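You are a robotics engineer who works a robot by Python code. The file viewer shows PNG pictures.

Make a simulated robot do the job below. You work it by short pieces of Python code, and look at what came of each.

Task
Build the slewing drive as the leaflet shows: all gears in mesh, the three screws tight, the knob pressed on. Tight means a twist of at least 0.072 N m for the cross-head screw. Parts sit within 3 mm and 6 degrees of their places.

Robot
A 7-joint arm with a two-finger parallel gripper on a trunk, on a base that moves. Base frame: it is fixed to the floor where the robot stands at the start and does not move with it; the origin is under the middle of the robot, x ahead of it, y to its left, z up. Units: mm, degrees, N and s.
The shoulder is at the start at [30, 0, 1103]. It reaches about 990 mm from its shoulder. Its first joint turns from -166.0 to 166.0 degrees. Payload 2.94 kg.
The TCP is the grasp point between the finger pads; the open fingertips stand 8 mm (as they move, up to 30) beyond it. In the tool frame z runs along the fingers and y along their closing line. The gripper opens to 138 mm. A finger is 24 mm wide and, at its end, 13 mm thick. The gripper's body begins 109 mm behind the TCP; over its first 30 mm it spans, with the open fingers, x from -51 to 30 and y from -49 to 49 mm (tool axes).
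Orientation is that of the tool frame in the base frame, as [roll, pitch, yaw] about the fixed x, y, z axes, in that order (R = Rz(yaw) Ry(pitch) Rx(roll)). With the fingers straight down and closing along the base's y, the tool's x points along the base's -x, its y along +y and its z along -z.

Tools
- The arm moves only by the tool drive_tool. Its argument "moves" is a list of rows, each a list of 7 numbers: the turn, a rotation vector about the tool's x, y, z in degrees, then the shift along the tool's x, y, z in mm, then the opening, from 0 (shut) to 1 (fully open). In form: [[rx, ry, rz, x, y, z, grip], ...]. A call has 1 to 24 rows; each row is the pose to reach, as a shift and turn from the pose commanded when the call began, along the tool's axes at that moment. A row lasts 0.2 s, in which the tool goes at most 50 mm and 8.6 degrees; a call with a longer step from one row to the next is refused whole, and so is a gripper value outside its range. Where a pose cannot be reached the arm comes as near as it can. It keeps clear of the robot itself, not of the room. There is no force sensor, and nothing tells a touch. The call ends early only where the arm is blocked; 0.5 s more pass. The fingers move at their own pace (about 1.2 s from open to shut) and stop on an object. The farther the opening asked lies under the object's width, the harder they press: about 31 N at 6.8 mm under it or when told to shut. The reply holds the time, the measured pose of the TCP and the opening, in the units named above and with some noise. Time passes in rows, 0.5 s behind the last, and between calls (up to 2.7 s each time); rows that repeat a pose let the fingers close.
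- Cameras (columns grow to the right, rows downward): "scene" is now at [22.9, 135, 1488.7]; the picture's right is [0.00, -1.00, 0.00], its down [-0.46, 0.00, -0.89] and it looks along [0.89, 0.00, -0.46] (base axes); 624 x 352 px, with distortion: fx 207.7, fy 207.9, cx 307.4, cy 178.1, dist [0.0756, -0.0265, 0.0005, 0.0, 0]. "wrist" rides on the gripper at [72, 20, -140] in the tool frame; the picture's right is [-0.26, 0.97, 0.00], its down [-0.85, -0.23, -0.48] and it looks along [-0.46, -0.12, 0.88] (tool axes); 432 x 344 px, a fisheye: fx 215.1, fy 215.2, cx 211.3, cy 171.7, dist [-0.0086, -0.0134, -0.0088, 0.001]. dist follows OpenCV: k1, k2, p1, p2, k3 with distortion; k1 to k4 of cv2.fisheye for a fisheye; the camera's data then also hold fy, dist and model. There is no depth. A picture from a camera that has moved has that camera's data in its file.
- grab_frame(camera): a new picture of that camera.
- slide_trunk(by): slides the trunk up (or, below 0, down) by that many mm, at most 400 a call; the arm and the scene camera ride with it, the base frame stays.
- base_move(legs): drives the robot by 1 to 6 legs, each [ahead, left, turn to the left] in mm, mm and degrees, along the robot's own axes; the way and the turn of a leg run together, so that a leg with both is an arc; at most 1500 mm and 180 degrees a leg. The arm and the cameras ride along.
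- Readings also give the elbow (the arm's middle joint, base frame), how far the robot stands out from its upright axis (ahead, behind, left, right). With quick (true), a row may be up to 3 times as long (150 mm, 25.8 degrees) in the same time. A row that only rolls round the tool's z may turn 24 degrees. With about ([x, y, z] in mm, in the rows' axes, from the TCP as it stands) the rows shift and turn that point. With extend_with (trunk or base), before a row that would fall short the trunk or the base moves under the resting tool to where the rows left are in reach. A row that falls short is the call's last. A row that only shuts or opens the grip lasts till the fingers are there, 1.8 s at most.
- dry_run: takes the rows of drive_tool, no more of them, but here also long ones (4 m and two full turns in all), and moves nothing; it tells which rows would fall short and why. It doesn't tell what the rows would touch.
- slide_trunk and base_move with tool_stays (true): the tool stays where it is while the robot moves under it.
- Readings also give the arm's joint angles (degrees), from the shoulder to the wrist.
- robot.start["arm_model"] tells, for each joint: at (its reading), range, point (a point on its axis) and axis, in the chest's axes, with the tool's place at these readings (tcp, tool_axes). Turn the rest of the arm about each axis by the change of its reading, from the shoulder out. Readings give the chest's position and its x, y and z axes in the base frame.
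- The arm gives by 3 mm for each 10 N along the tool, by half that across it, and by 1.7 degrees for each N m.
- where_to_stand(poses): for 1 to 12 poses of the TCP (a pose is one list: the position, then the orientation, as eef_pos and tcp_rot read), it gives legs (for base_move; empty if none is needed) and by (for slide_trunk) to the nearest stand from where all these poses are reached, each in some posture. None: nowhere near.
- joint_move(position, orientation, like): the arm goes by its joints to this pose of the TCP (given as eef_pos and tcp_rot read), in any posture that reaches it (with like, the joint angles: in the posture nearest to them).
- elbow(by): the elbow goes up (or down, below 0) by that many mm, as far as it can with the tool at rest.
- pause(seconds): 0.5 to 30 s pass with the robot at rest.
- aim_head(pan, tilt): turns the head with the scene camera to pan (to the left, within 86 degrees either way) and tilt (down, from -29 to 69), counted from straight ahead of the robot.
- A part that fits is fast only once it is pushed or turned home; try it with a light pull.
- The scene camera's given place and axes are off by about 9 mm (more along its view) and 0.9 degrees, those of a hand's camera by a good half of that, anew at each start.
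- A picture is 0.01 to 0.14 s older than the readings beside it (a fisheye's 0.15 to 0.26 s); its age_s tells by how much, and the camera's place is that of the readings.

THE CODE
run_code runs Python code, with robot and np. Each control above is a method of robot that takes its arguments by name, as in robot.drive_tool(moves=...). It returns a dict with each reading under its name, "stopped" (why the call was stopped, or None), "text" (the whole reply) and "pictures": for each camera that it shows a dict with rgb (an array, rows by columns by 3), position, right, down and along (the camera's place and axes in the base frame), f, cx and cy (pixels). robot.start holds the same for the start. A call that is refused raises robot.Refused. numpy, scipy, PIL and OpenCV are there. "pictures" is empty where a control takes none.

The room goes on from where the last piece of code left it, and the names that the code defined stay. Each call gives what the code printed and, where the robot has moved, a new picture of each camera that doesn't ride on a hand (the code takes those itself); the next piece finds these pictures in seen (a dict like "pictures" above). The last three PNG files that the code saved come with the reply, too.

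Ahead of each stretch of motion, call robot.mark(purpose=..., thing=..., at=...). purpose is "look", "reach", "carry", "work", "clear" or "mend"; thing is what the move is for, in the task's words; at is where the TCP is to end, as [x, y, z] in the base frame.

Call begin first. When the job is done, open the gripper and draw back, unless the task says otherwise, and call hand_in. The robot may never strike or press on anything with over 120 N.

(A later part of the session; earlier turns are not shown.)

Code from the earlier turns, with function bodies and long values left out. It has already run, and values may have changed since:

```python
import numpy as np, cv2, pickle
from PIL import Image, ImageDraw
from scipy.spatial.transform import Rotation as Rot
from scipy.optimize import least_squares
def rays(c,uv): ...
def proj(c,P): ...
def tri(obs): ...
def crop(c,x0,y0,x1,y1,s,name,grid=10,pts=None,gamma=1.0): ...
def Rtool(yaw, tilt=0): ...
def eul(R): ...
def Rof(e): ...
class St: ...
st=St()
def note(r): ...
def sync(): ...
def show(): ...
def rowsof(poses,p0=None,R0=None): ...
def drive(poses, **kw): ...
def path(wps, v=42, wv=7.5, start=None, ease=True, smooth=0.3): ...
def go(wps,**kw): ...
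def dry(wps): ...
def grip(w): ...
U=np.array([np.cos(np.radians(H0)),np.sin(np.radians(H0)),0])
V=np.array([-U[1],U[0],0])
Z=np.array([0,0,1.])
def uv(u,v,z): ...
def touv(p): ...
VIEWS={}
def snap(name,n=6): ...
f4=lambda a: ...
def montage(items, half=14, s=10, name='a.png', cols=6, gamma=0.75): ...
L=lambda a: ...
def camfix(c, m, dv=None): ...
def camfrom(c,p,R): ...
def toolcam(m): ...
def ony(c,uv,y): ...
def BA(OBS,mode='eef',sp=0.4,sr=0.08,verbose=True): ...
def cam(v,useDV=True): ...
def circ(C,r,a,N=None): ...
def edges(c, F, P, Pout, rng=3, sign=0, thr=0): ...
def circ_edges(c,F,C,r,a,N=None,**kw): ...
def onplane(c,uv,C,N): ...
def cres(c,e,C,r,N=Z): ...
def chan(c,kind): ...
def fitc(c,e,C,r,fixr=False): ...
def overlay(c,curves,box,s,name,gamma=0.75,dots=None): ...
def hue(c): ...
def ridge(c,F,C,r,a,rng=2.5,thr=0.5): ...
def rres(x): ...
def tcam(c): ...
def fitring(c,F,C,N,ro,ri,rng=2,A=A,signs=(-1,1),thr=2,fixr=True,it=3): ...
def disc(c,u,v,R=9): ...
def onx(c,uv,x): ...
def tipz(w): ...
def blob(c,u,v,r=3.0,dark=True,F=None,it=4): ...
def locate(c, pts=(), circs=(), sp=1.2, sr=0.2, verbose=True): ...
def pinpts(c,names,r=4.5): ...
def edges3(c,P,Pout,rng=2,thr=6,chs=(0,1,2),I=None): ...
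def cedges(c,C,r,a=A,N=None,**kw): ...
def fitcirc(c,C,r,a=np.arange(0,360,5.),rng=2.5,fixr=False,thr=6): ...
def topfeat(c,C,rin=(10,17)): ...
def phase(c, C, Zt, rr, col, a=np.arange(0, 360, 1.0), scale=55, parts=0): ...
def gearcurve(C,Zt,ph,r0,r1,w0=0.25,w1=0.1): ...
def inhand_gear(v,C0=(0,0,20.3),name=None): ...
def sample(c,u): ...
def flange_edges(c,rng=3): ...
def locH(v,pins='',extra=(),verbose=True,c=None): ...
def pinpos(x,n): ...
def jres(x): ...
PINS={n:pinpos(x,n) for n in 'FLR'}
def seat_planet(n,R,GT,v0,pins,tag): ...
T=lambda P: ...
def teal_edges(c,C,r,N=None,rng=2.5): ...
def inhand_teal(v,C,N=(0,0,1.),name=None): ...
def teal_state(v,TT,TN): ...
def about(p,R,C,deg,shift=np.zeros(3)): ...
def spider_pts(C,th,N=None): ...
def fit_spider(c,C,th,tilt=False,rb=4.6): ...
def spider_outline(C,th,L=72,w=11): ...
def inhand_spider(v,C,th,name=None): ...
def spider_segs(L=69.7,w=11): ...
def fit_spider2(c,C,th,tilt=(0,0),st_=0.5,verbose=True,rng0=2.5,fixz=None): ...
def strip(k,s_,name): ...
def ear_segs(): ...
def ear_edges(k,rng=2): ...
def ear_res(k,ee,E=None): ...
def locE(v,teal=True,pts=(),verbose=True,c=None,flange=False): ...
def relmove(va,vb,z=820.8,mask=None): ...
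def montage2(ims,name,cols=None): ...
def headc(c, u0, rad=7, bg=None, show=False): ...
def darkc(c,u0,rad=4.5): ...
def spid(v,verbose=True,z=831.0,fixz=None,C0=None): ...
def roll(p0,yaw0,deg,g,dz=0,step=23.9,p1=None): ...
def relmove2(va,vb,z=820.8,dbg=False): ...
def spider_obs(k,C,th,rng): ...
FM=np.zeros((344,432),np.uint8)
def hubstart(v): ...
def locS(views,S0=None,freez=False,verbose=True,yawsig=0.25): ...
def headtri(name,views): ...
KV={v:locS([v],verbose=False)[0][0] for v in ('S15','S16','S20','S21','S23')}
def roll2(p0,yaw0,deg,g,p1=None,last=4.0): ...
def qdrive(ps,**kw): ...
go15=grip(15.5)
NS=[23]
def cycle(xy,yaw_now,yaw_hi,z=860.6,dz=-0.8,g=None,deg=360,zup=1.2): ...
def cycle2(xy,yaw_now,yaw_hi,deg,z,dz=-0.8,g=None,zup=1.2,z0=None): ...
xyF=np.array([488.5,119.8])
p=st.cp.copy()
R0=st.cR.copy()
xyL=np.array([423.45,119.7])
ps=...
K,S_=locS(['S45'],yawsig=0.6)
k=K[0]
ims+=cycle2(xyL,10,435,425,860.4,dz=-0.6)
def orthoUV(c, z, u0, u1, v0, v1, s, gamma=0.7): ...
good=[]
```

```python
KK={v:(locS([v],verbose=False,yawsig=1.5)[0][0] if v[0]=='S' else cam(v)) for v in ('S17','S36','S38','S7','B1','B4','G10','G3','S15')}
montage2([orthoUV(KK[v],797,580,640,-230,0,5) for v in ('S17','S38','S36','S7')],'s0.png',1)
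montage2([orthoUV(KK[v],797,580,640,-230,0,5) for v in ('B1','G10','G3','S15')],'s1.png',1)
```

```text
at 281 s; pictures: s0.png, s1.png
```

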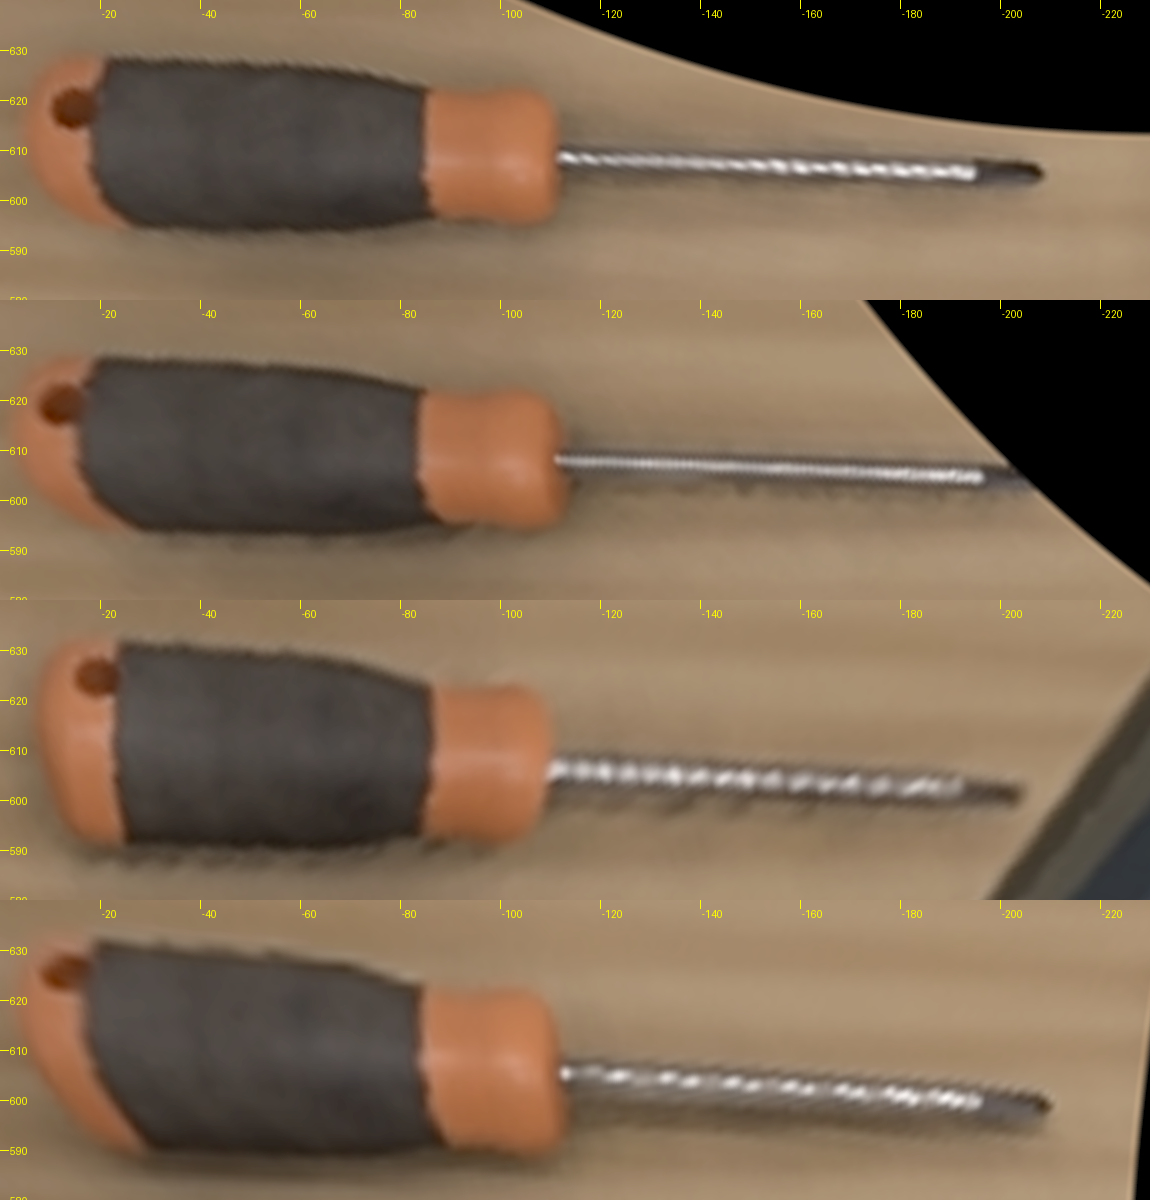

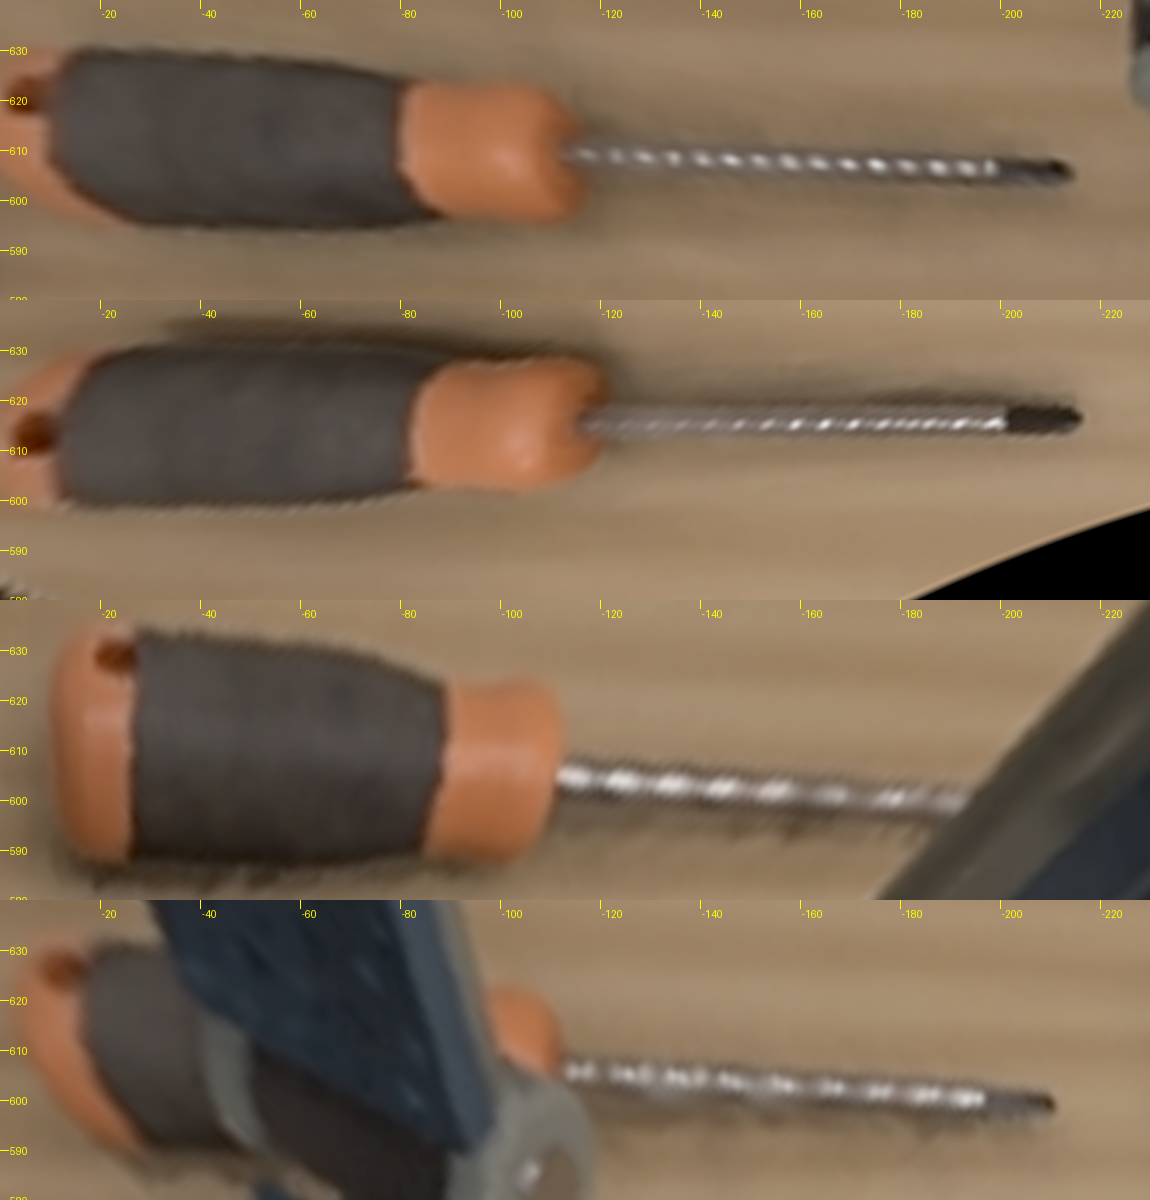

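```python
def px(v,u,vv,z=797): return proj(KK[v],uv(u,vv,z))[0]
def fromimg(x,y,row): return 640-(y-300*row)/5, -x/5
T={'S17':(1043,173,0),'S36':(1024,794,2),'S7':(1052,1107,3),'B1':(1074,173,0),'G10':(1082,418,1),'S15':(1056,1105,3)}
J={'S17':(976,171,0),'S38':(984,476,1),'S36':(964,788,2),'S7':(982,1102,3),'B1':(997,168,0),'G10':(1006,420,1),'S15':(985,1099,3)}
Hh={'S17':(74,107,0),'S38':(60,404,1),'S36':(97,677,2),'S7':(65,972,3),'B1':(22,96,0),'G10':(32,436,1),'G3':(115,657,2),'S15':(60,970,3)}
for nm,D_ in (('tip',T),('junction',J),('hole',Hh)):
    P_,e=tri([(KK[v],px(v,*fromimg(*D_[v]))) for v in D_]); print(nm,touv(P_),np.array(e).round(1).tolist())
# silhouette fit of the black grip and the collar
def sil_edges(k,vs,r,A_,B_):
    d=(B_-A_)/np.linalg.norm(B_-A_); out=[]
    for sg in(-1,1):
        C=np.array([A_+d*s for s in vs]); w=C-k['position']; w-=np.outer(w@d,d); L=np.linalg.norm(w,axis=1)[:,None]; w/=L; n=np.cross(d,w)*sg
        Pn=C+r*(n*np.sqrt(1-(r/L)**2)-w*r/L); out.append(edges3(k,Pn,Pn+n,rng=2.5,thr=4))
    return np.concatenate(out)
def linedist(k,e,A_,B_):
    d=(B_-A_)/np.linalg.norm(B_-A_); R_=rays(k,e); n=np.cross(R_,d); n/=np.linalg.norm(n,axis=1)[:,None]; return np.abs(n@(A_-k['position']))
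A0=uv(613,-10,797.5); B0=uv(609,-212,789)
vs=['S17','S38','S36','S7','B1','G10','G3']
for it in range(3):
    E={v:(sil_edges(KK[v],np.arange(20,50,1.5),15.5,A0,B0),sil_edges(KK[v],np.arange(80,92,1.5),12.3,A0,B0)) for v in vs}
    def res(x):
        A_=uv(x[0],-10,x[1]); B_=uv(x[2],-212,x[3]); o=[]
        for v in vs:
            if len(E[v][0]): o.append(linedist(KK[v],E[v][0],A_,B_)-x[4])
            if len(E[v][1]): o.append(linedist(KK[v],E[v][1],A_,B_)-x[5])
            if v in J: o.append(3*(proj(KK[v],A_+(B_-A_)*x[6])[0]-px(v,*fromimg(*J[v]))))
        return np.concatenate(o)
    S=least_squares(res,[613,797,609,789,15.5,12.3,0.93],loss='cauchy',f_scale=0.6); x=S.x; A0=uv(x[0],-10,x[1]); B0=uv(x[2],-212,x[3])
print(x,np.median(np.abs(S.fun)))
```

```text
tip [ 610.31 -212.98  781.89] [[-0.3, -1.0], [0.2, -1.0], [-0.6, 0.3], [-0.8, -0.0], [-0.3, -1.7], [-0.1, 0.1]]
junction [ 609.84 -197.78  784.56] [[-0.5, -0.8], [-0.8, -0.6], [0.4, -1.5], [-0.8, 0.2], [-1.4, -0.4], [-0.5, -2.4], [-0.3, 0.1]]
hole [615.   -22.4  809.89] [[-0.6, -0.0], [-0.4, -0.4], [-0.1, 0.3], [-0.2, 0.2], [-1.3, -0.1], [0.6, -0.9], [0.5, -0.9], [-0.2, -0.1]]
[611.87 795.82 609.51 783.72  16.69  12.79  -9.79] 0.468253837904145
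at 281 s; pictures: none, as the robot has not moved
```

```python
def sil_edges(k,vs,r,A_,B_,kind,rng=2.5):
    I=k['rgb'].astype(float)+4
    F=((I[...,0]-I[...,2])/I.sum(2)*400 if kind=='k' else (I[...,0]-I[...,1])/I.sum(2)*400)[...,None]
    d=(B_-A_)/np.linalg.norm(B_-A_); out=[]
    for sg in(-1,1):
        C=np.array([A_+d*s for s in vs]); w=C-k['position']; w-=np.outer(w@d,d); L=np.linalg.norm(w,axis=1)[:,None]; w/=L; n=np.cross(d,w)*sg
        Pn=C+r*(n*np.sqrt(1-(r/L)**2)-w*r/L); out.append(edges3(k,Pn,Pn+n,rng=rng,thr=3,chs=(0,),I=F))
    return np.concatenate(out)
A0=uv(612,-10,798); B0=uv(610,-212,783)
for it in range(3):
    E={v:(sil_edges(KK[v],np.arange(20,48,1.5),15.5,A0,B0,'k'),sil_edges(KK[v],np.arange(80,92,1.5),12.3,A0,B0,'o')) for v in vs}
    def res(x):
        A_=uv(x[0],-10,x[1]); B_=uv(x[2],-212,x[3]); o=[]
        for v in vs:
            if len(E[v][0]): o.append(linedist(KK[v],E[v][0],A_,B_)-x[4])
            if len(E[v][1]): o.append(linedist(KK[v],E[v][1],A_,B_)-x[5])
        o.append([(x[2]-609.9)*8,(x[3]-783.0)*8])
        return np.concatenate(o)
    S=least_squares(res,[612,798,610,783,15.5,12.3],loss='soft_l1',f_scale=0.6); x=S.x; A0=uv(x[0],-10,x[1]); B0=uv(x[2],-212,x[3])
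print(x,np.median(np.abs(S.fun)))
dS=(B0-A0)/np.linalg.norm(B0-A0); print(touv(dS),np.degrees(np.arcsin(dS[2])))
ims=[]
for v in ('S17','S36','G10','G3'):
    kk=KK[v]; u=proj(kk,A0+dS*55)[0]; x0,y0=int(u[0])-55,int(u[1])-50
    ims.append(overlay(kk,[np.array([A0+dS*s for s in range(0,200,5)]),circ(A0+dS*14,x[4],np.arange(0,360,10.),dS),circ(A0+dS*75,x[5],np.arange(0,360,10.),dS)],(x0,y0,x0+110,y0+100),5,None,dots=np.concatenate(E[v])))
montage2(ims,'s1.png',2)
# arm model
AM=robot.start['arm_model']; AP=np.array(AM['point']); AX=np.array(AM['axis']); AX/=np.linalg.norm(AX,axis=1)[:,None]; AQ=np.array(AM['at']); AR=np.array(AM['range'])
def fk(q,chest=None,full=False):
    R=np.eye(3); t=np.zeros(3); pts=[]
    for i in range(7):
        Ri=Rot.from_rotvec(AX[i]*np.radians(q[i]-AQ[i])).as_matrix()
        t=t+R@(AP[i]-Ri@AP[i]); R=R@Ri; pts.append(R@AP[i]+t)
    cp=np.array(st.r['chest position']) if chest is None else chest; CR=np.array(st.r['chest axes']).T
    p=cp+CR@(R@np.array(AM['tcp'])+t); Rt=CR@R@np.array(AM['tool_axes']).T
    return (p,Rt,np.array(pts)@CR.T+cp) if full else (p,Rt)
print(fk(st.q)[0],st.p,eul(fk(st.q)[1]),st.r['tcp_rot'],fk(st.q,full=True)[2],st.r['elbow'])
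```

```text
[613.98 792.46 609.78 782.97  14.96  13.35] 0.8452473292774254
[-0.02 -1.   -0.05] -2.6892054022076137
[422.99 120.3  859.52] [422.1 120.2 859.6] [179.99  -0.04   9.82] [180.0, -0.1, 9.8] [[ 155.5   -61.69  962.7 ]
 [ 155.52  -61.72 1102.7 ]
 [ 167.14  -18.5  1200.93]
 [ 223.36   97.42 1420.29]
 [ 303.31  118.53 1337.38]
 [ 422.74  120.31 1131.52]
 [ 422.77  120.3  1061.52]] [223.6, 97.3, 1420.2]
at 281 s; pictures: s1.png
```

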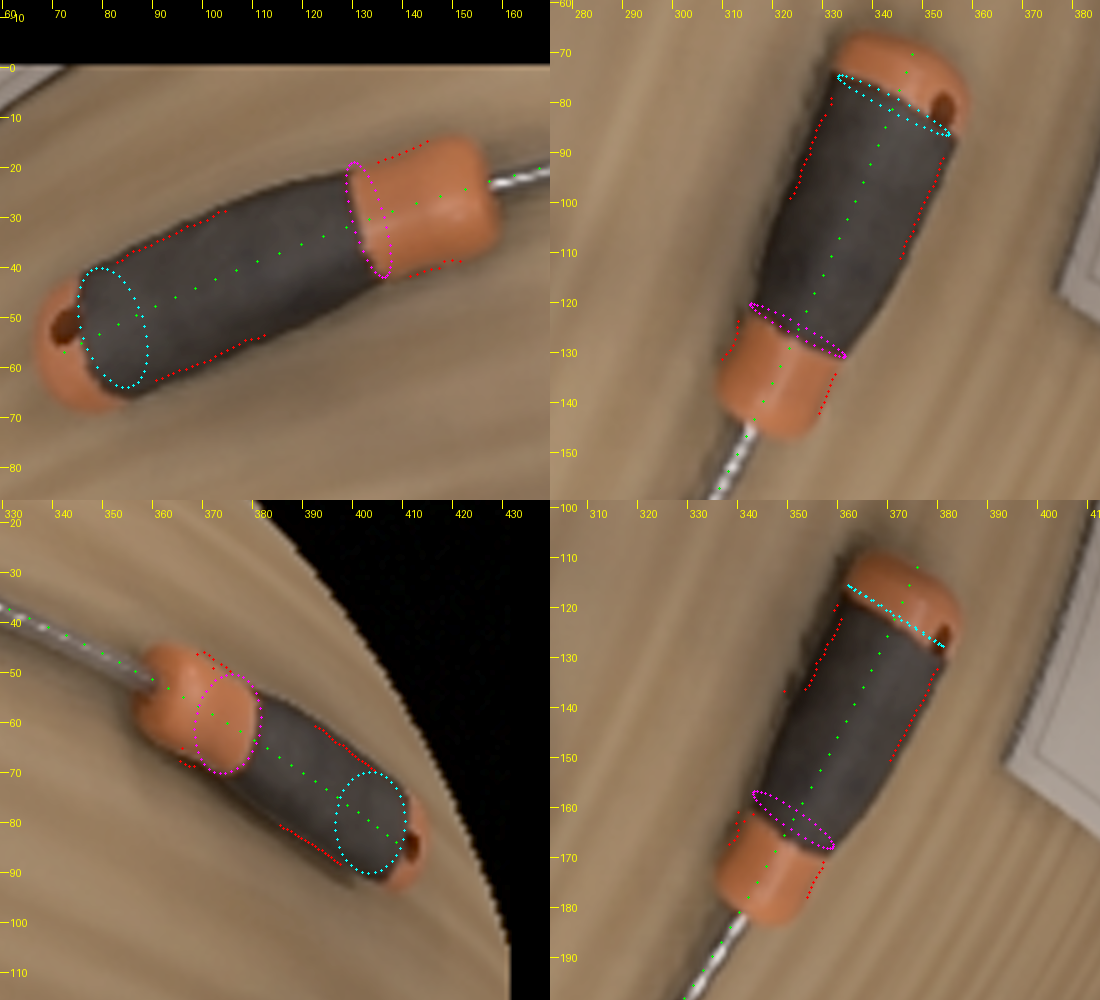

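```python
CH=np.array(st.r['chest position'])
def ik(p,R,q0,chest=None,w=0.002):
    def res(q):
        a,b=fk(q,chest); return np.r_[(a-p),np.degrees(Rot.from_matrix(R.T@b).as_rotvec())*3,w*(q-q0)]
    S=least_squares(res,np.clip(q0,AR[:,0]+.1,AR[:,1]-.1),bounds=(AR[:,0],AR[:,1])); return S.x,np.linalg.norm(S.fun[:6])
Aax=uv(613.0,-45,794.5); Tip0=uv(610.0,-213,782.4); dS=(Tip0-Aax)/np.linalg.norm(Tip0-Aax)
yawS=np.degrees(np.arctan2(dS[1],dS[0]))%360; print(yawS,np.degrees(np.arcsin(dS[2])))
tiltG=59.0; RG=Rtool(yawS,tiltG); aG=np.degrees(np.arccos(RG[:,2]@dS)); print('a',aG, touv(RG[:,2]),touv(RG[:,0]))
# lowest pad corner 3 mm over the table, contact centred at v=-42
corner=np.array([-12,0,31.0]); cw=uv(613.1,-48,784.0); pG=cw-RG@corner; print('TCP',pG,touv(pG))
tipT=RG.T@(Tip0-pG); dT=RG.T@dS; print('tip in tool',tipT,dT,'axis at x=-12',tipT+dT*((-12-tipT[0])/dT[0]),'z=30',tipT+dT*((30-tipT[2])/dT[2]))
for q0 in ([0,40,0,90,0,60,-60],[-40,40,-40,90,60,90,-60],[-20,50,20,80,-60,-90,60]):
    q,e=ik(pG,RG,np.array(q0,float)); print(q,round(e,2),touv(fk(q,full=True)[2][3]))
def Rscr(yaw): return Rtool(yaw,-aG)
for dzt in (0,-100,-200):
    for n in 'FLR':
        q=np.array([30,20,20,120,-20,40,-120.]); out=[]
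        for yaw in range(380,19,-30):
            R=Rscr(yaw); p=np.r_[PINS[n][:2],833]-R@tipT
            q,e=ik(p,R,q,CH+[0,0,dzt]); out.append('%d:%s(%d,%d)'%(yaw,'ok' if e<0.3 else 'X',q[3],q[5]))
        print(dzt,n,' '.join(out))
```

```text
298.1769698113322 -4.11889245318504
a 26.881107546814963 [-0.02 -0.86 -0.52] [-0.01 -0.51  0.86]
TCP [548.98 275.18 810.25] [613.46 -27.61 810.25]
tip in tool [ 71.62   0.15 173.28] [0.45 0.   0.89] axis at x=-12 [-12.     0.15   8.31] z=30 [-1.01  0.15 30.  ]
[-42.17  72.31 -15.94  66.7  -31.49  81.29 -40.63] 0.0 [ 374.09   99.69 1180.77]
[-61.87  87.28 -58.7   66.71  12.13  77.   -65.83] 0.0 [ 302.04  173.94 1102.08]
[  -6.4    84.87   54.09   66.74   89.15 -115.    157.72] 0.0 [ 460.84  -62.77 1114.93]
0 F 380:ok(92,87) 350:ok(97,81) 320:ok(107,71) 290:ok(119,59) 260:ok(132,46) 230:ok(140,34) 200:ok(142,31) 170:ok(136,44) 140:ok(125,62) 110:ok(112,79) 80:ok(101,95) 50:ok(94,109) 20:ok(92,114)
0 L 380:ok(105,82) 350:ok(110,76) 320:ok(119,68) 290:ok(130,59) 260:ok(142,49) 230:X(146,33) 200:X(146,34) 170:ok(142,44) 140:ok(131,58) 110:ok(120,69) 80:ok(110,77) 50:ok(105,81) 20:ok(105,85)
0 R 380:ok(104,83) 350:ok(107,79) 320:ok(115,71) 290:ok(126,62) 260:ok(137,52) 230:X(146,38) 200:X(146,32) 170:ok(145,38) 140:ok(135,53) 110:ok(124,65) 80:ok(113,74) 50:ok(106,80) 20:ok(104,83)
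-100 F 380:ok(82,101) 350:ok(87,95) 320:ok(97,86) 290:ok(109,75) 260:ok(121,64) 230:ok(129,54) 200:ok(131,53) 170:ok(125,62) 140:ok(115,76) 110:ok(102,92) 80:ok(91,108) 50:ok(84,114) 20:ok(82,114)
-100 L 380:ok(95,97) 350:ok(100,91) 320:ok(109,84) 290:ok(120,76) 260:ok(130,68) 230:ok(136,64) 200:ok(137,66) 170:ok(131,75) 140:ok(121,88) 110:ok(110,102) 80:ok(101,114) 50:ok(96,114) 20:ok(95,114)
-100 R 380:ok(94,98) 350:ok(97,94) 320:ok(105,87) 290:ok(116,79) 260:ok(126,70) 230:ok(134,63) 200:ok(137,61) 170:ok(133,68) 140:ok(124,80) 110:ok(114,94) 80:ok(104,109) 50:ok(97,114) 20:ok(94,114)
-200 F 380:X(69,114) 350:ok(73,111) 320:ok(83,102) 290:ok(95,90) 260:ok(107,77) 230:ok(114,66) 200:ok(115,63) 170:ok(110,69) 140:ok(101,82) 110:ok(88,98) 80:ok(77,114) 50:X(69,114) 20:X(71,114)
-200 L 380:ok(81,112) 350:ok(86,107) 320:ok(95,100) 290:ok(106,92) 260:ok(115,84) 230:ok(120,79) 200:ok(121,81) 170:ok(115,88) 140:ok(106,99) 110:ok(96,113) 80:ok(87,114) 50:ok(81,114) 20:X(82,114)
-200 R 380:ok(80,114) 350:ok(83,110) 320:ok(91,103) 290:ok(101,94) 260:ok(111,85) 230:ok(119,78) 200:ok(121,77) 170:ok(118,82) 140:ok(110,92) 110:ok(100,105) 80:ok(90,114) 50:ok(82,114) 20:ok(80,114)
at 281 s; pictures: none, as the robot has not moved
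```

```python
p=st.cp.copy(); gw=grip(52)
key=[(p+[0,0,1.5],10,0,go15),(p+[0,0,14],14,0,go15),(p+[4,6,36],30,0,go15),(uv(490,-85,915),120,0,grip(30)),(uv(555,-60,922),225,6,grip(45)),(uv(600,-40,920),288,28,gw),(pG+[0,0,100],yawS,tiltG,gw)]
def kpath(key,v=40,wv=22,wt=8,last=True):
    K=np.array([np.r_[k[0],k[1],k[2],k[3]] for k in key]); d=np.diff(K,axis=0)
    L=np.maximum(np.linalg.norm(d[:,:3],axis=1)/v,np.sqrt((d[:,3]/wv)**2+(d[:,4]/wt)**2)); T=np.r_[0,np.cumsum(np.maximum(L,1e-3))]
    w=np.r_[0.5,np.ones(int(np.ceil(T[-1]-1.4))),0.6,0.3] if last else np.ones(int(np.ceil(T[-1])))
    ts=np.cumsum(w)/w.sum()*T[-1]; out=[]
    f=lambda t:np.array([np.interp(t,T,K[:,j]) for j in range(6)])
    for t in ts:
        h=min(0.9,t,T[-1]-t); x=np.mean([f(t+e) for e in np.linspace(-h,h,5)],0)
        out.append((x[:3],Rtool(x[3],x[4]),x[5]))
    return out
ps=kpath(key,v=30,wv=22,wt=10)
print(len(ps))
for a,R,g in ps: print(touv(a).round(0),touv(a-272*R[:,2]).round(0),round(g*138))
print(robot.dry_run(moves=rowsof(ps[:24]))['text'])
```

```text
19
[ 430. -101.  876.] [ 430. -101. 1148.] 15
[439. -98. 893.] [ 439.  -98. 1165.] 17
[451. -95. 902.] [ 451.  -95. 1174.] 20
[464. -91. 906.] [ 464.  -91. 1178.] 23
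[477. -88. 911.] [ 477.  -88. 1183.] 27
[491. -84. 914.] [ 491.  -86. 1186.] 30
[504. -80. 916.] [ 506.  -85. 1188.] 33
[517. -75. 918.] [ 525.  -83. 1190.] 36
[530. -70. 919.] [ 546.  -77. 1191.] 39
[543. -65. 921.] [ 566.  -66. 1192.] 42
[556. -60. 921.] [ 590.  -50. 1191.] 45
[568. -54. 921.] [ 616.  -22. 1187.] 47
[580. -49. 921.] [ 634.   17. 1179.] 49
[592. -44. 920.] [ 636.   59. 1168.] 51
[600. -39. 919.] [ 630.  101. 1150.] 52
[606. -35. 916.] [ 627.  142. 1122.] 52
[610. -31. 913.] [ 624.  178. 1086.] 52
[612. -29. 911.] [ 620.  197. 1063.] 52
[613. -28. 910.] [ 618.  206. 1050.] 52
would fall short: row 10, 11, 12, 13, 14, 15, 16, 17, 18, 19 (row 10: joint 7 at its end (1 is at the shoulder); short by 6.0 mm and 141.0 degrees; another posture of the arm reaches the last pose; with extend_with the robot looks for a place from which the rows are in reach)
at 281 s; pictures: scene
```

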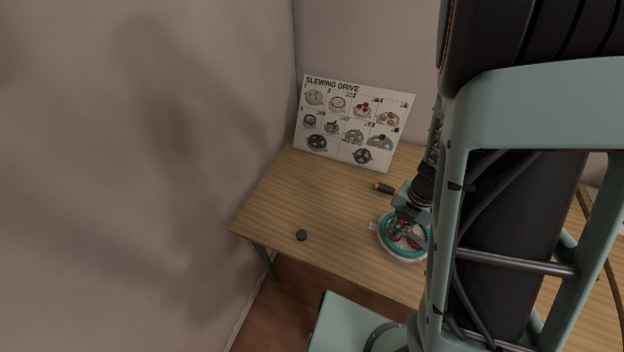

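```python
def unwrap_rows(rows):
    prev=np.zeros(3); out=[]
    for r in rows:
        v=np.array(r[:3]); n=np.linalg.norm(v); c=[v] if n<1e-6 else [v*(n+360*j)/n for j in(-2,-1,0,1)]
        v=min(c,key=lambda a:np.linalg.norm(a-prev)); prev=v; out.append([float(a) for a in v]+r[3:])
    return out
ps[0]=(p+[0,0,10],Rtool(13,0),go15)
rows=unwrap_rows(rowsof(ps)); print(np.round(rows,0)[[0,5,9,12,15,18]])
print(robot.dry_run(moves=rows)['text'])
prev=(st.cp,st.cR)
for a,R,g in ps: print(round(np.linalg.norm(a-prev[0])),round(np.degrees(Rot.from_matrix(prev[1].T@R).magnitude()),1),end=' | '); prev=(a,R)
```

```text
[[   0.    0.   -3.    0.    0.  -10.    0.]
 [   0.    0. -111.   53.  -37.  -54.    0.]
 [   8.   -1. -195.   96.  -73.  -61.    0.]
 [  39.  -27. -244.  126. -100.  -61.    0.]
 [  88. -109. -235.  146. -122.  -56.    0.]
 [ 110. -152. -194.  151. -131.  -50.    0.]]
every row is in reach
10 3.0 | 26 23.0 | 15 21.1 | 14 21.3 | 14 21.3 | 14 21.2 | 14 21.2 | 14 21.2 | 14 21.2 | 14 21.2 | 14 19.9 | 13 18.5 | 13 17.9 | 13 17.2 | 10 13.3 | 7 10.4 | 6 10.1 | 4 6.0 | 2 3.0 |
at 281 s; pictures: scene
```

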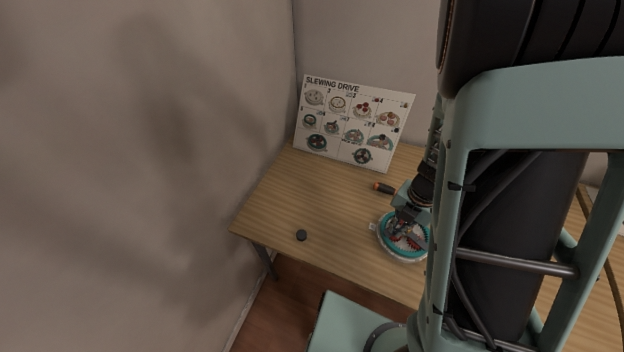

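```python
robot.mark(purpose='clear',thing='first screw',at=list(p+[0,0,30]))
qdrive([(p+[0,0,1.5],st.cR,go15)])
robot.mark(purpose='reach',thing='screwdriver',at=[float(a) for a in pG])
drive(ps,quick=True)
c=snap('K1',8); k=cam('K1',False)
overlay(k,[np.array([Aax+dS*s for s in range(-35,170,5)])],(100,0,330,280),4,'s1.png')
print(st.r['text'])
```

```text
NOTE None ["joints allow a turn about the tool's z of: [270.0, -140.0]"]
t 285.8 pos [548.4 275.7 910.6] rot [-179.9, -59.3, -61.8] w 51.3 q [-38.1, 60.1, -8.2, 71.6, -39.5, 88.6, -41.4] | cmd-meas [ 0.58 -0.52 -0.35] [ 0.24  0.19 -0.11] stopped None
t: 285.8
eef_pos: [548.4, 275.7, 910.6]
tcp_rot: [-179.9, -59.3, -61.8]
grip_width: 51.3
joint angles: [-38.1, 60.1, -8.2, 71.6, -39.5, 88.6, -41.4]
elbow: [285.7, 242.0, 1251.6]
joints allow a turn about the tool's z of: [270.0, -140.0]
trunk travel left (down, up): [-324.0, 130.0]
robot x, y, heading: [126.6, -72.1, 29.2]
stands out: [593.0, 283.0, 393.0, 283.0]
chest position: [128.6, -75.2, 1103.2]
chest axes: [[0.8739, 0.4861, 0.0], [-0.4861, 0.8739, 0.0], [0.0, 0.0, 1.0]]
head pan, tilt: [22.0, 51.9]
at 286 s; pictures: scene, s1.png
```

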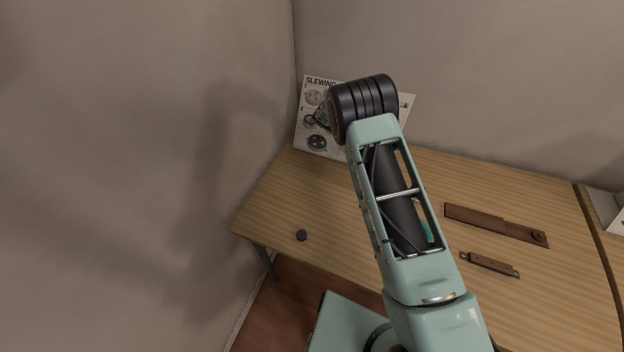

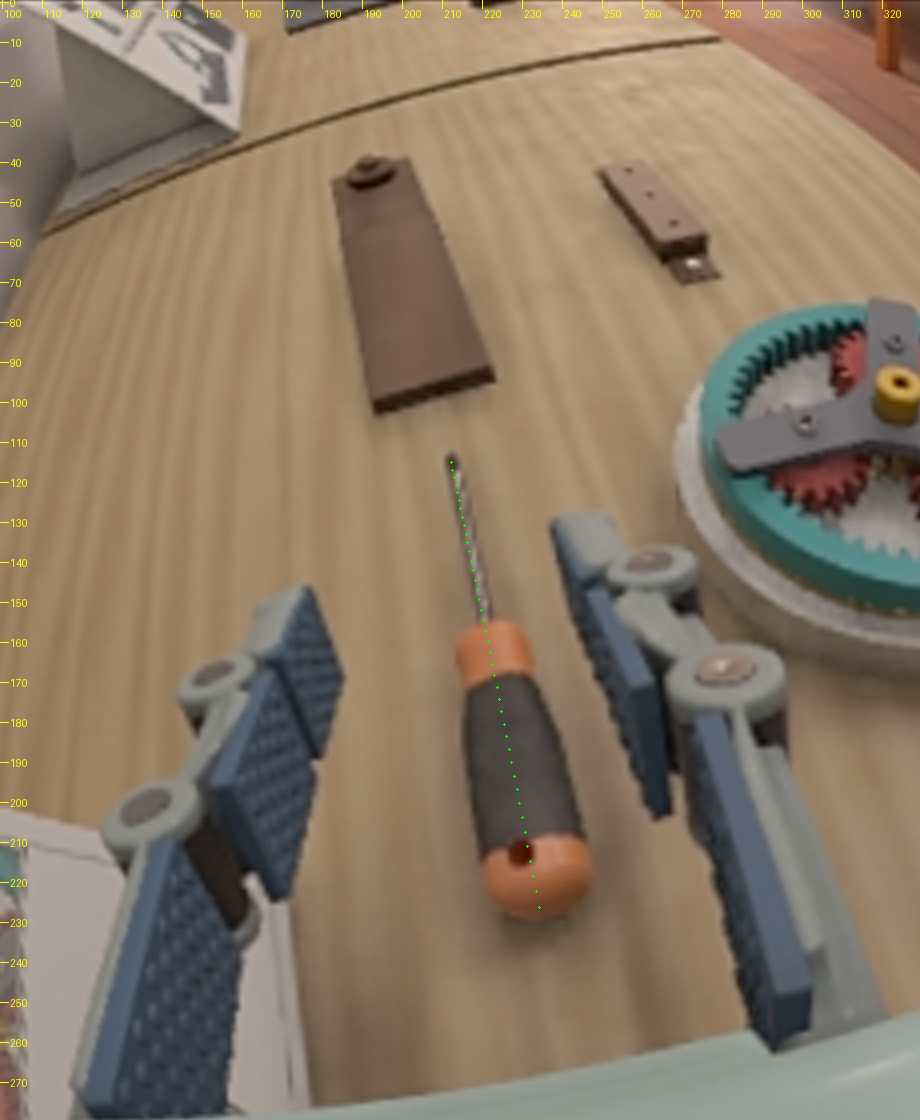

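```python
r=robot.slide_trunk(by=-70); note(r); st.cp=st.cp+[0,0,-70]; show(); print(r['text'])
c=snap('K2',8); k=cam('K2',False)
overlay(k,[np.array([Aax+dS*s for s in range(-35,170,5)])],(150,40,290,250),5,'s1.png')
crop(k,0,0,432,344,2.5,'s0.png',grid=50)
```

```text
t 287.2 pos [547.  276.2 840.9] rot [-179.9, -59.3, -61.8] w 51.3 q [-38.4, 60.0, -8.7, 71.6, -39.1, 88.4, -41.7] | cmd-meas [ 1.98 -1.02 -0.65] [ 0.24  0.19 -0.11] stopped None
t: 287.2
eef_pos: [547.0, 276.2, 840.9]
tcp_rot: [-179.9, -59.3, -61.8]
grip_width: 51.3
joint angles: [-38.4, 60.0, -8.7, 71.6, -39.1, 88.4, -41.7]
elbow: [282.8, 238.8, 1185.0]
trunk travel left (down, up): [-254.0, 200.0]
robot x, y, heading: [126.6, -72.1, 29.2]
stands out: [592.0, 283.0, 393.0, 283.0]
chest position: [128.7, -75.9, 1033.6]
chest axes: [[0.8739, 0.4861, 0.0], [-0.4861, 0.8739, 0.0], [0.0, 0.0, 1.0]]
head pan, tilt: [22.0, 51.9]
at 287 s; pictures: scene, s1.png, s0.png
```

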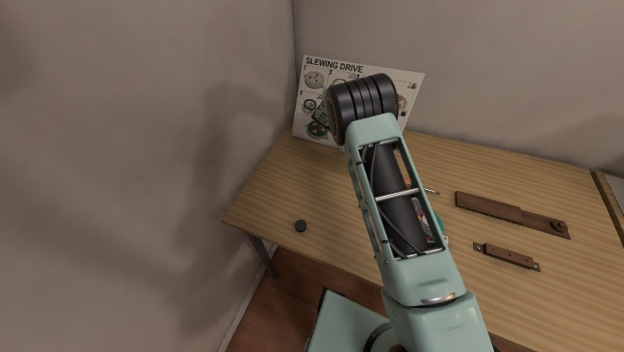

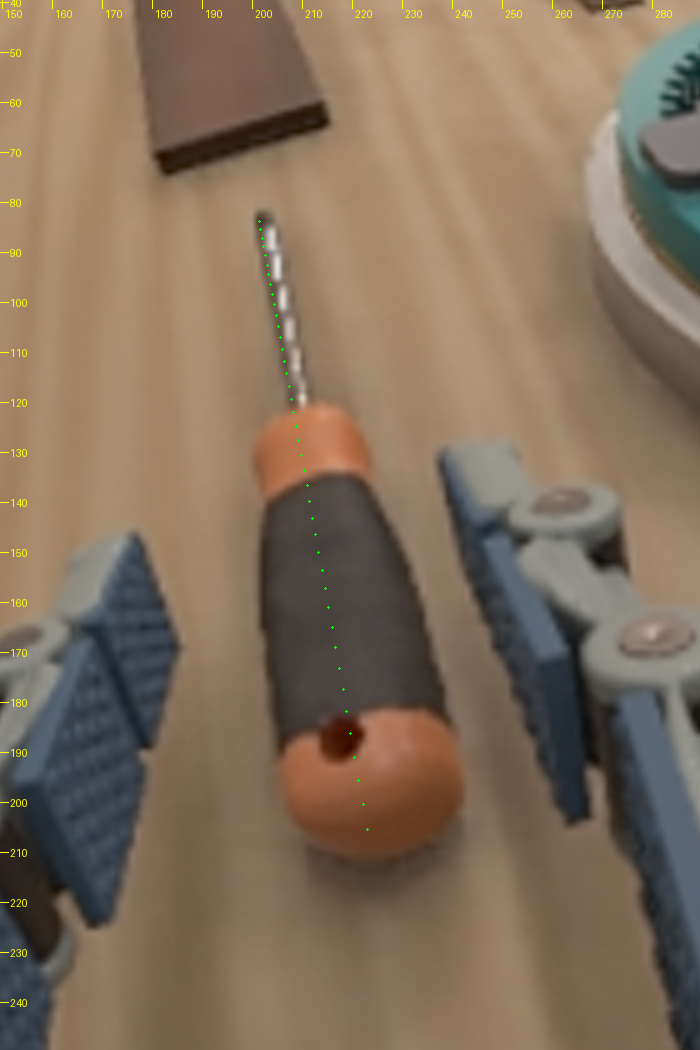

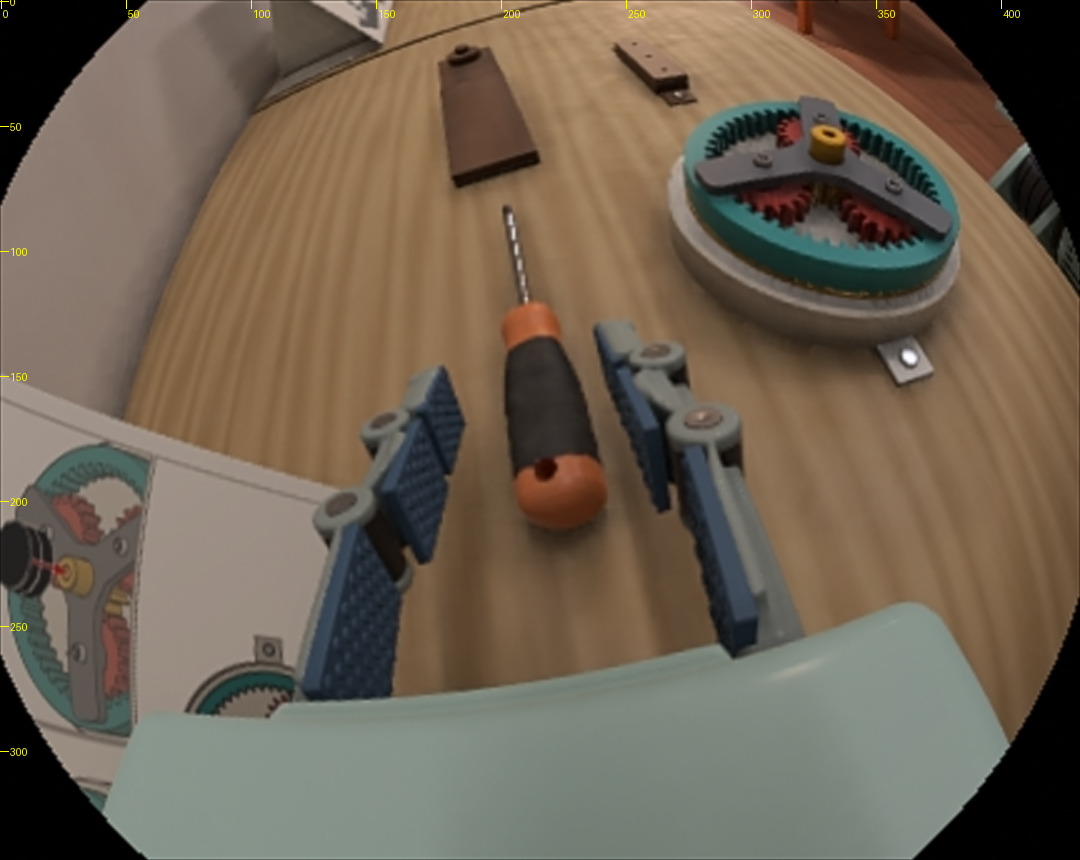

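```python
crop(k,265,30,390,125,9,'s0.png',grid=10,gamma=0.7)
crop(k,0,185,70,300,9,'s2.png',grid=10,gamma=0.7)
K,S_=locS(['K2']); K1_,_=locS(['K1']); KK['K2']=K[0]; KK['K1']=K1_[0]
def sil2(k,vs,r,A_,B_,rng=3):
    d=(B_-A_)/np.linalg.norm(B_-A_); out=[]
    for sg in(-1,1):
        C=np.array([A_+d*s for s in vs]); w=C-k['position']; w-=np.outer(w@d,d); L=np.linalg.norm(w,axis=1)[:,None]; w/=L; n=np.cross(d,w)*sg
        Pn=C+r*(n*np.sqrt(1-(r/L)**2)-w*r/L); out.append(edges3(k,Pn,Pn+n,rng=rng,thr=4))
    return out
for v in('K1','K2'):
    kk=cam(v,False); c=VIEWS[v]
    for s0,s1,r0 in((-18,15,15),(48,58,12.5),(80,140,2.3)):
        e=sil2(kk,np.arange(s0,s1,1.5),r0,Aax,Tip0,rng=3 if r0>5 else 2); d=[linedist(kk,x,Aax,Tip0) for x in e]
        print(v,s0,[ (len(x),round(float(np.median(x)),2)) for x in d if len(x)])
    print(c['p']-c['cp'])
```

```text
spider [  0.49   2.46 831.3 ] th 30.29 grow -0.02 teal [-1.23 -2.5 ]
   K2 tool [547.75 277.18 841.2 ] -cmd [-1.23  2.    0.95] dv [0.75 0.98 0.3  0.37 0.23 0.11] n 3 130 42 54
spider [ -0.04   1.72 831.3 ] th 30.18 grow 0.02 teal [-1.41 -1.57]
   K1 tool [548.08 276.08 910.38] -cmd [-0.9   0.9   0.13] dv [-0.32  0.38 -0.22  0.28  0.14 -0.07] n 3 130 48 58
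K1 -18 [(22, 17.45), (22, 15.0)]
K1 48 [(7, 14.56), (7, 11.95)]
K1 80 [(38, 0.38), (40, 0.56)]
[-0.58  0.52  0.35]
K2 -18 [(2, 16.97), (21, 14.16)]
K2 48 [(7, 15.4), (7, 10.61)]
K2 80 [(40, 1.72), (29, 1.14)]
[-1.98  1.02  0.65]
at 287 s; pictures: s0.png, s2.png
```

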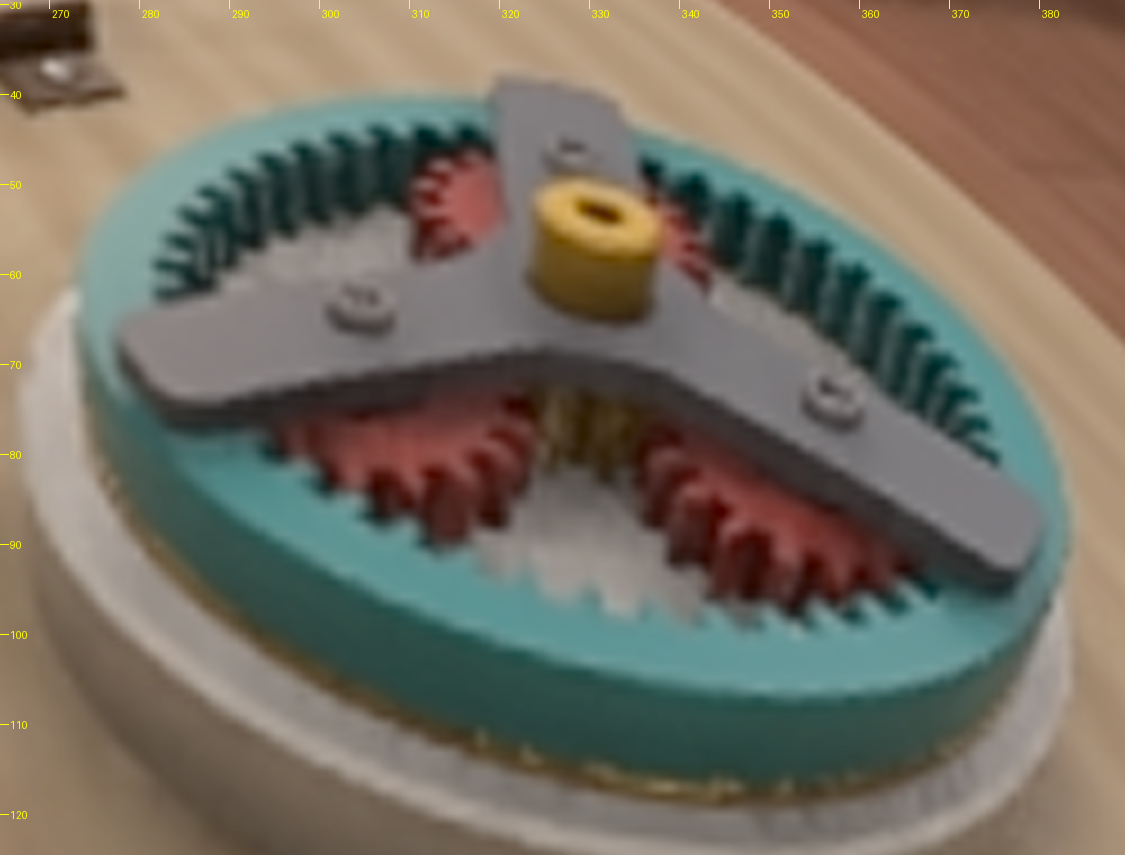

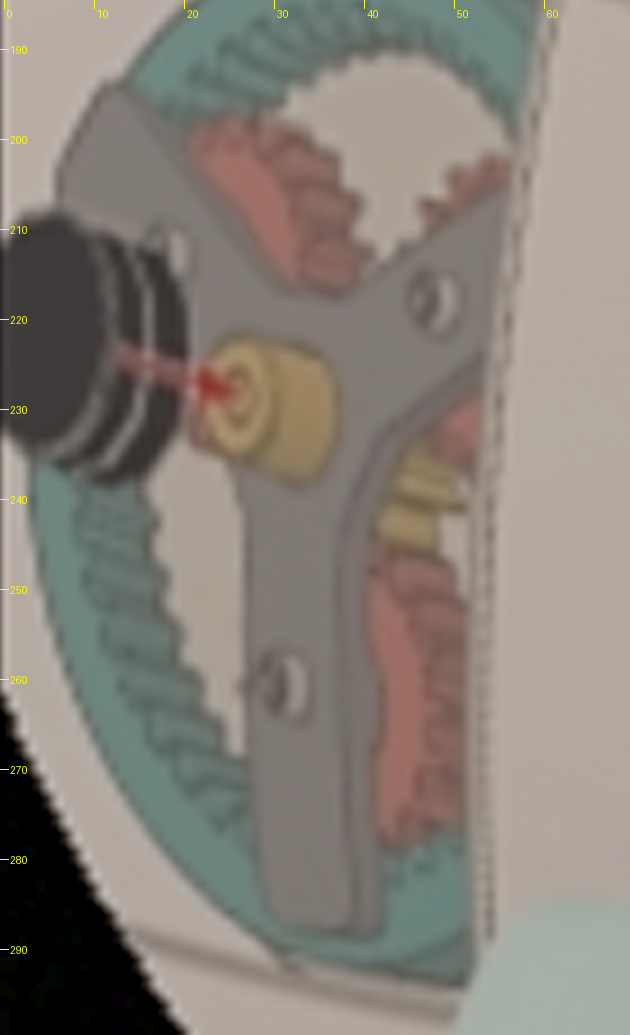

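```python
pG2=pG+[-0.4,-0.25,0]
drive([(pG2+[0,0,z],RG,g_) for z,g_ in ((25,gw),(15,grip(48)),(6,grip(44)),(1.5,grip(44)),(0,grip(44)))]); print(st.r['chest axes'][2])
c=snap('K3',8); k=cam('K3',False)
im1=overlay(k,[np.array([Aax+dS*s for s in range(-35,170,5)])],(150,40,290,230),4,None)
if abs(st.r['chest axes'][2][0])<0.0005:
    gd=grip(22)
    drive([(pG2,RG,gd)]); print(st.r['chest axes'][2])
    c=snap('K4',8); k=cam('K4',False)
    im2=overlay(k,[np.array([Aax+dS*s for s in range(-35,170,5)])],(150,40,290,230),4,None)
    montage2([im1,im2],'s1.png')
else: im1.save('s1.png')
```

```text
NOTE None ["joints allow a turn about the tool's z of: [270.0, -140.0]"]
t 288.5 pos [547.3 274.7 810. ] rot [179.9, -59.2, -61.8] w 43.4 q [-38.3, 63.4, -8.5, 70.6, -38.8, 86.9, -40.0] | cmd-meas [1.28 0.23 0.25] [0.2  0.05 0.06] stopped None
[0.0, 0.0, 1.0]
NOTE None ["joints allow a turn about the tool's z of: [270.0, -140.0]"]
t 289.3 pos [547.1 274.6 809.8] rot [-180.0, -59.2, -61.9] w 33.7 q [-38.4, 63.4, -8.5, 70.6, -38.8, 86.9, -39.9] | cmd-meas [1.48 0.33 0.45] [0.18 0.09 0.08] stopped None
[0.0, 0.0, 1.0]
at 289 s; pictures: scene, s1.png
```

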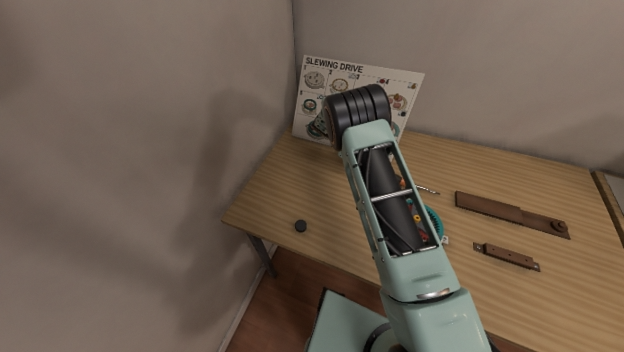

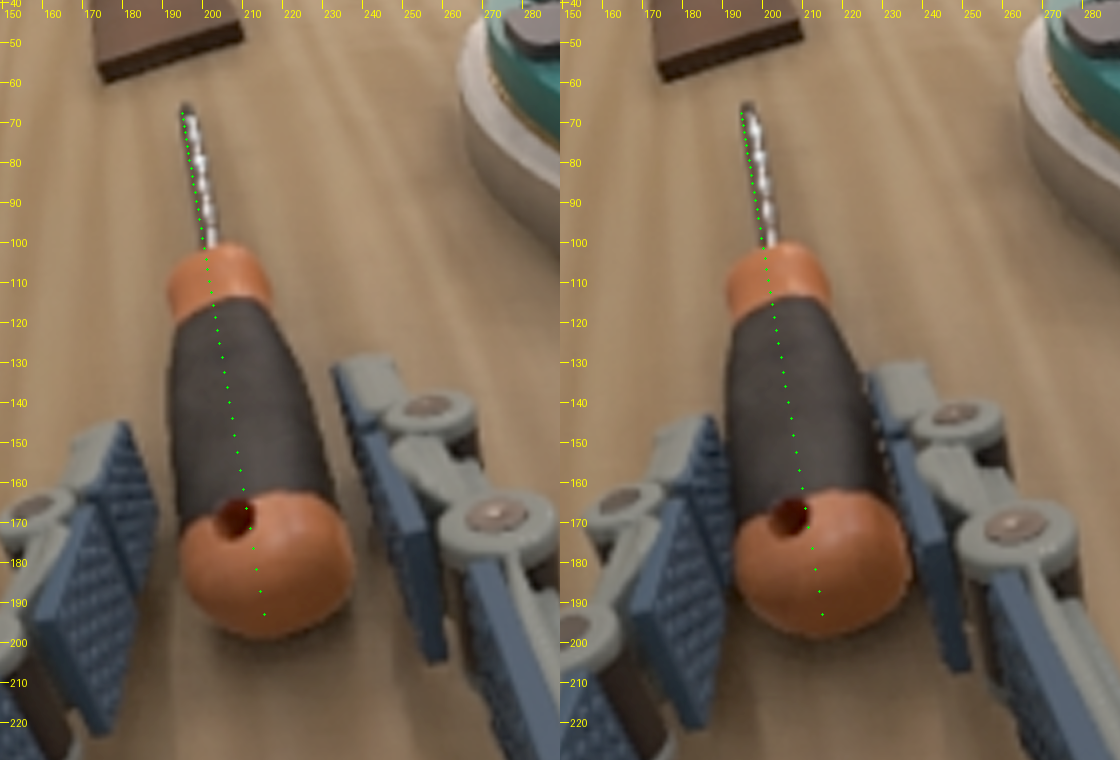

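```python
c=VIEWS['K4']; tc=tcam(c)
pick_pose=(st.cp.copy(),st.cR.copy())
for nm,(pp,RR_) in (('reading',(c['p'],c['R'])),('cmd',(c['cp'],c['cR'])),('locS',(lambda k:(k['tp'],k['tR']))(locS(['K4'],verbose=False)[0][0]))):
    t_=RR_.T@(uv(610.3,-213.0,782.2)-pp); print(nm,t_,proj(tc,t_),np.linalg.norm(t_-tc['position']))
im1=crop(c,186,58,210,88,18,None,grid=5,gamma=0.7)
robot.mark(purpose='carry',thing='screwdriver',at=[540,100,1010])
drive([(pG2+[0,0,z],RG,gd) for z in (4,14,30,45,50)])
c=snap('K5',8)
montage2([im1,crop(c,186,58,210,88,18,None,grid=5,gamma=0.7)],'s1.png')
crop(c,150,40,290,230,5,'s0.png')
```

```text
reading [ 71.42  -2.33 173.72] [[194.52  67.  ]] 315.64625473258
cmd [ 71.43  -0.62 173.35] [[195.66  66.66]] 315.17852480129284
locS [ 73.17  -1.05 175.39] [[195.12  65.61]] 317.2538030428022
NOTE None ["joints allow a turn about the tool's z of: [270.0, -140.0]"]
t 290.8 pos [548.2 276.8 859.9] rot [-179.9, -59.1, -61.9] w 33.7 q [-38.5, 58.0, -8.8, 72.1, -39.2, 89.5, -42.7] | cmd-meas [ 0.38 -1.87  0.35] [ 0.06  0.09 -0.01] stopped None
at 291 s; pictures: scene, s1.png, s0.png
```

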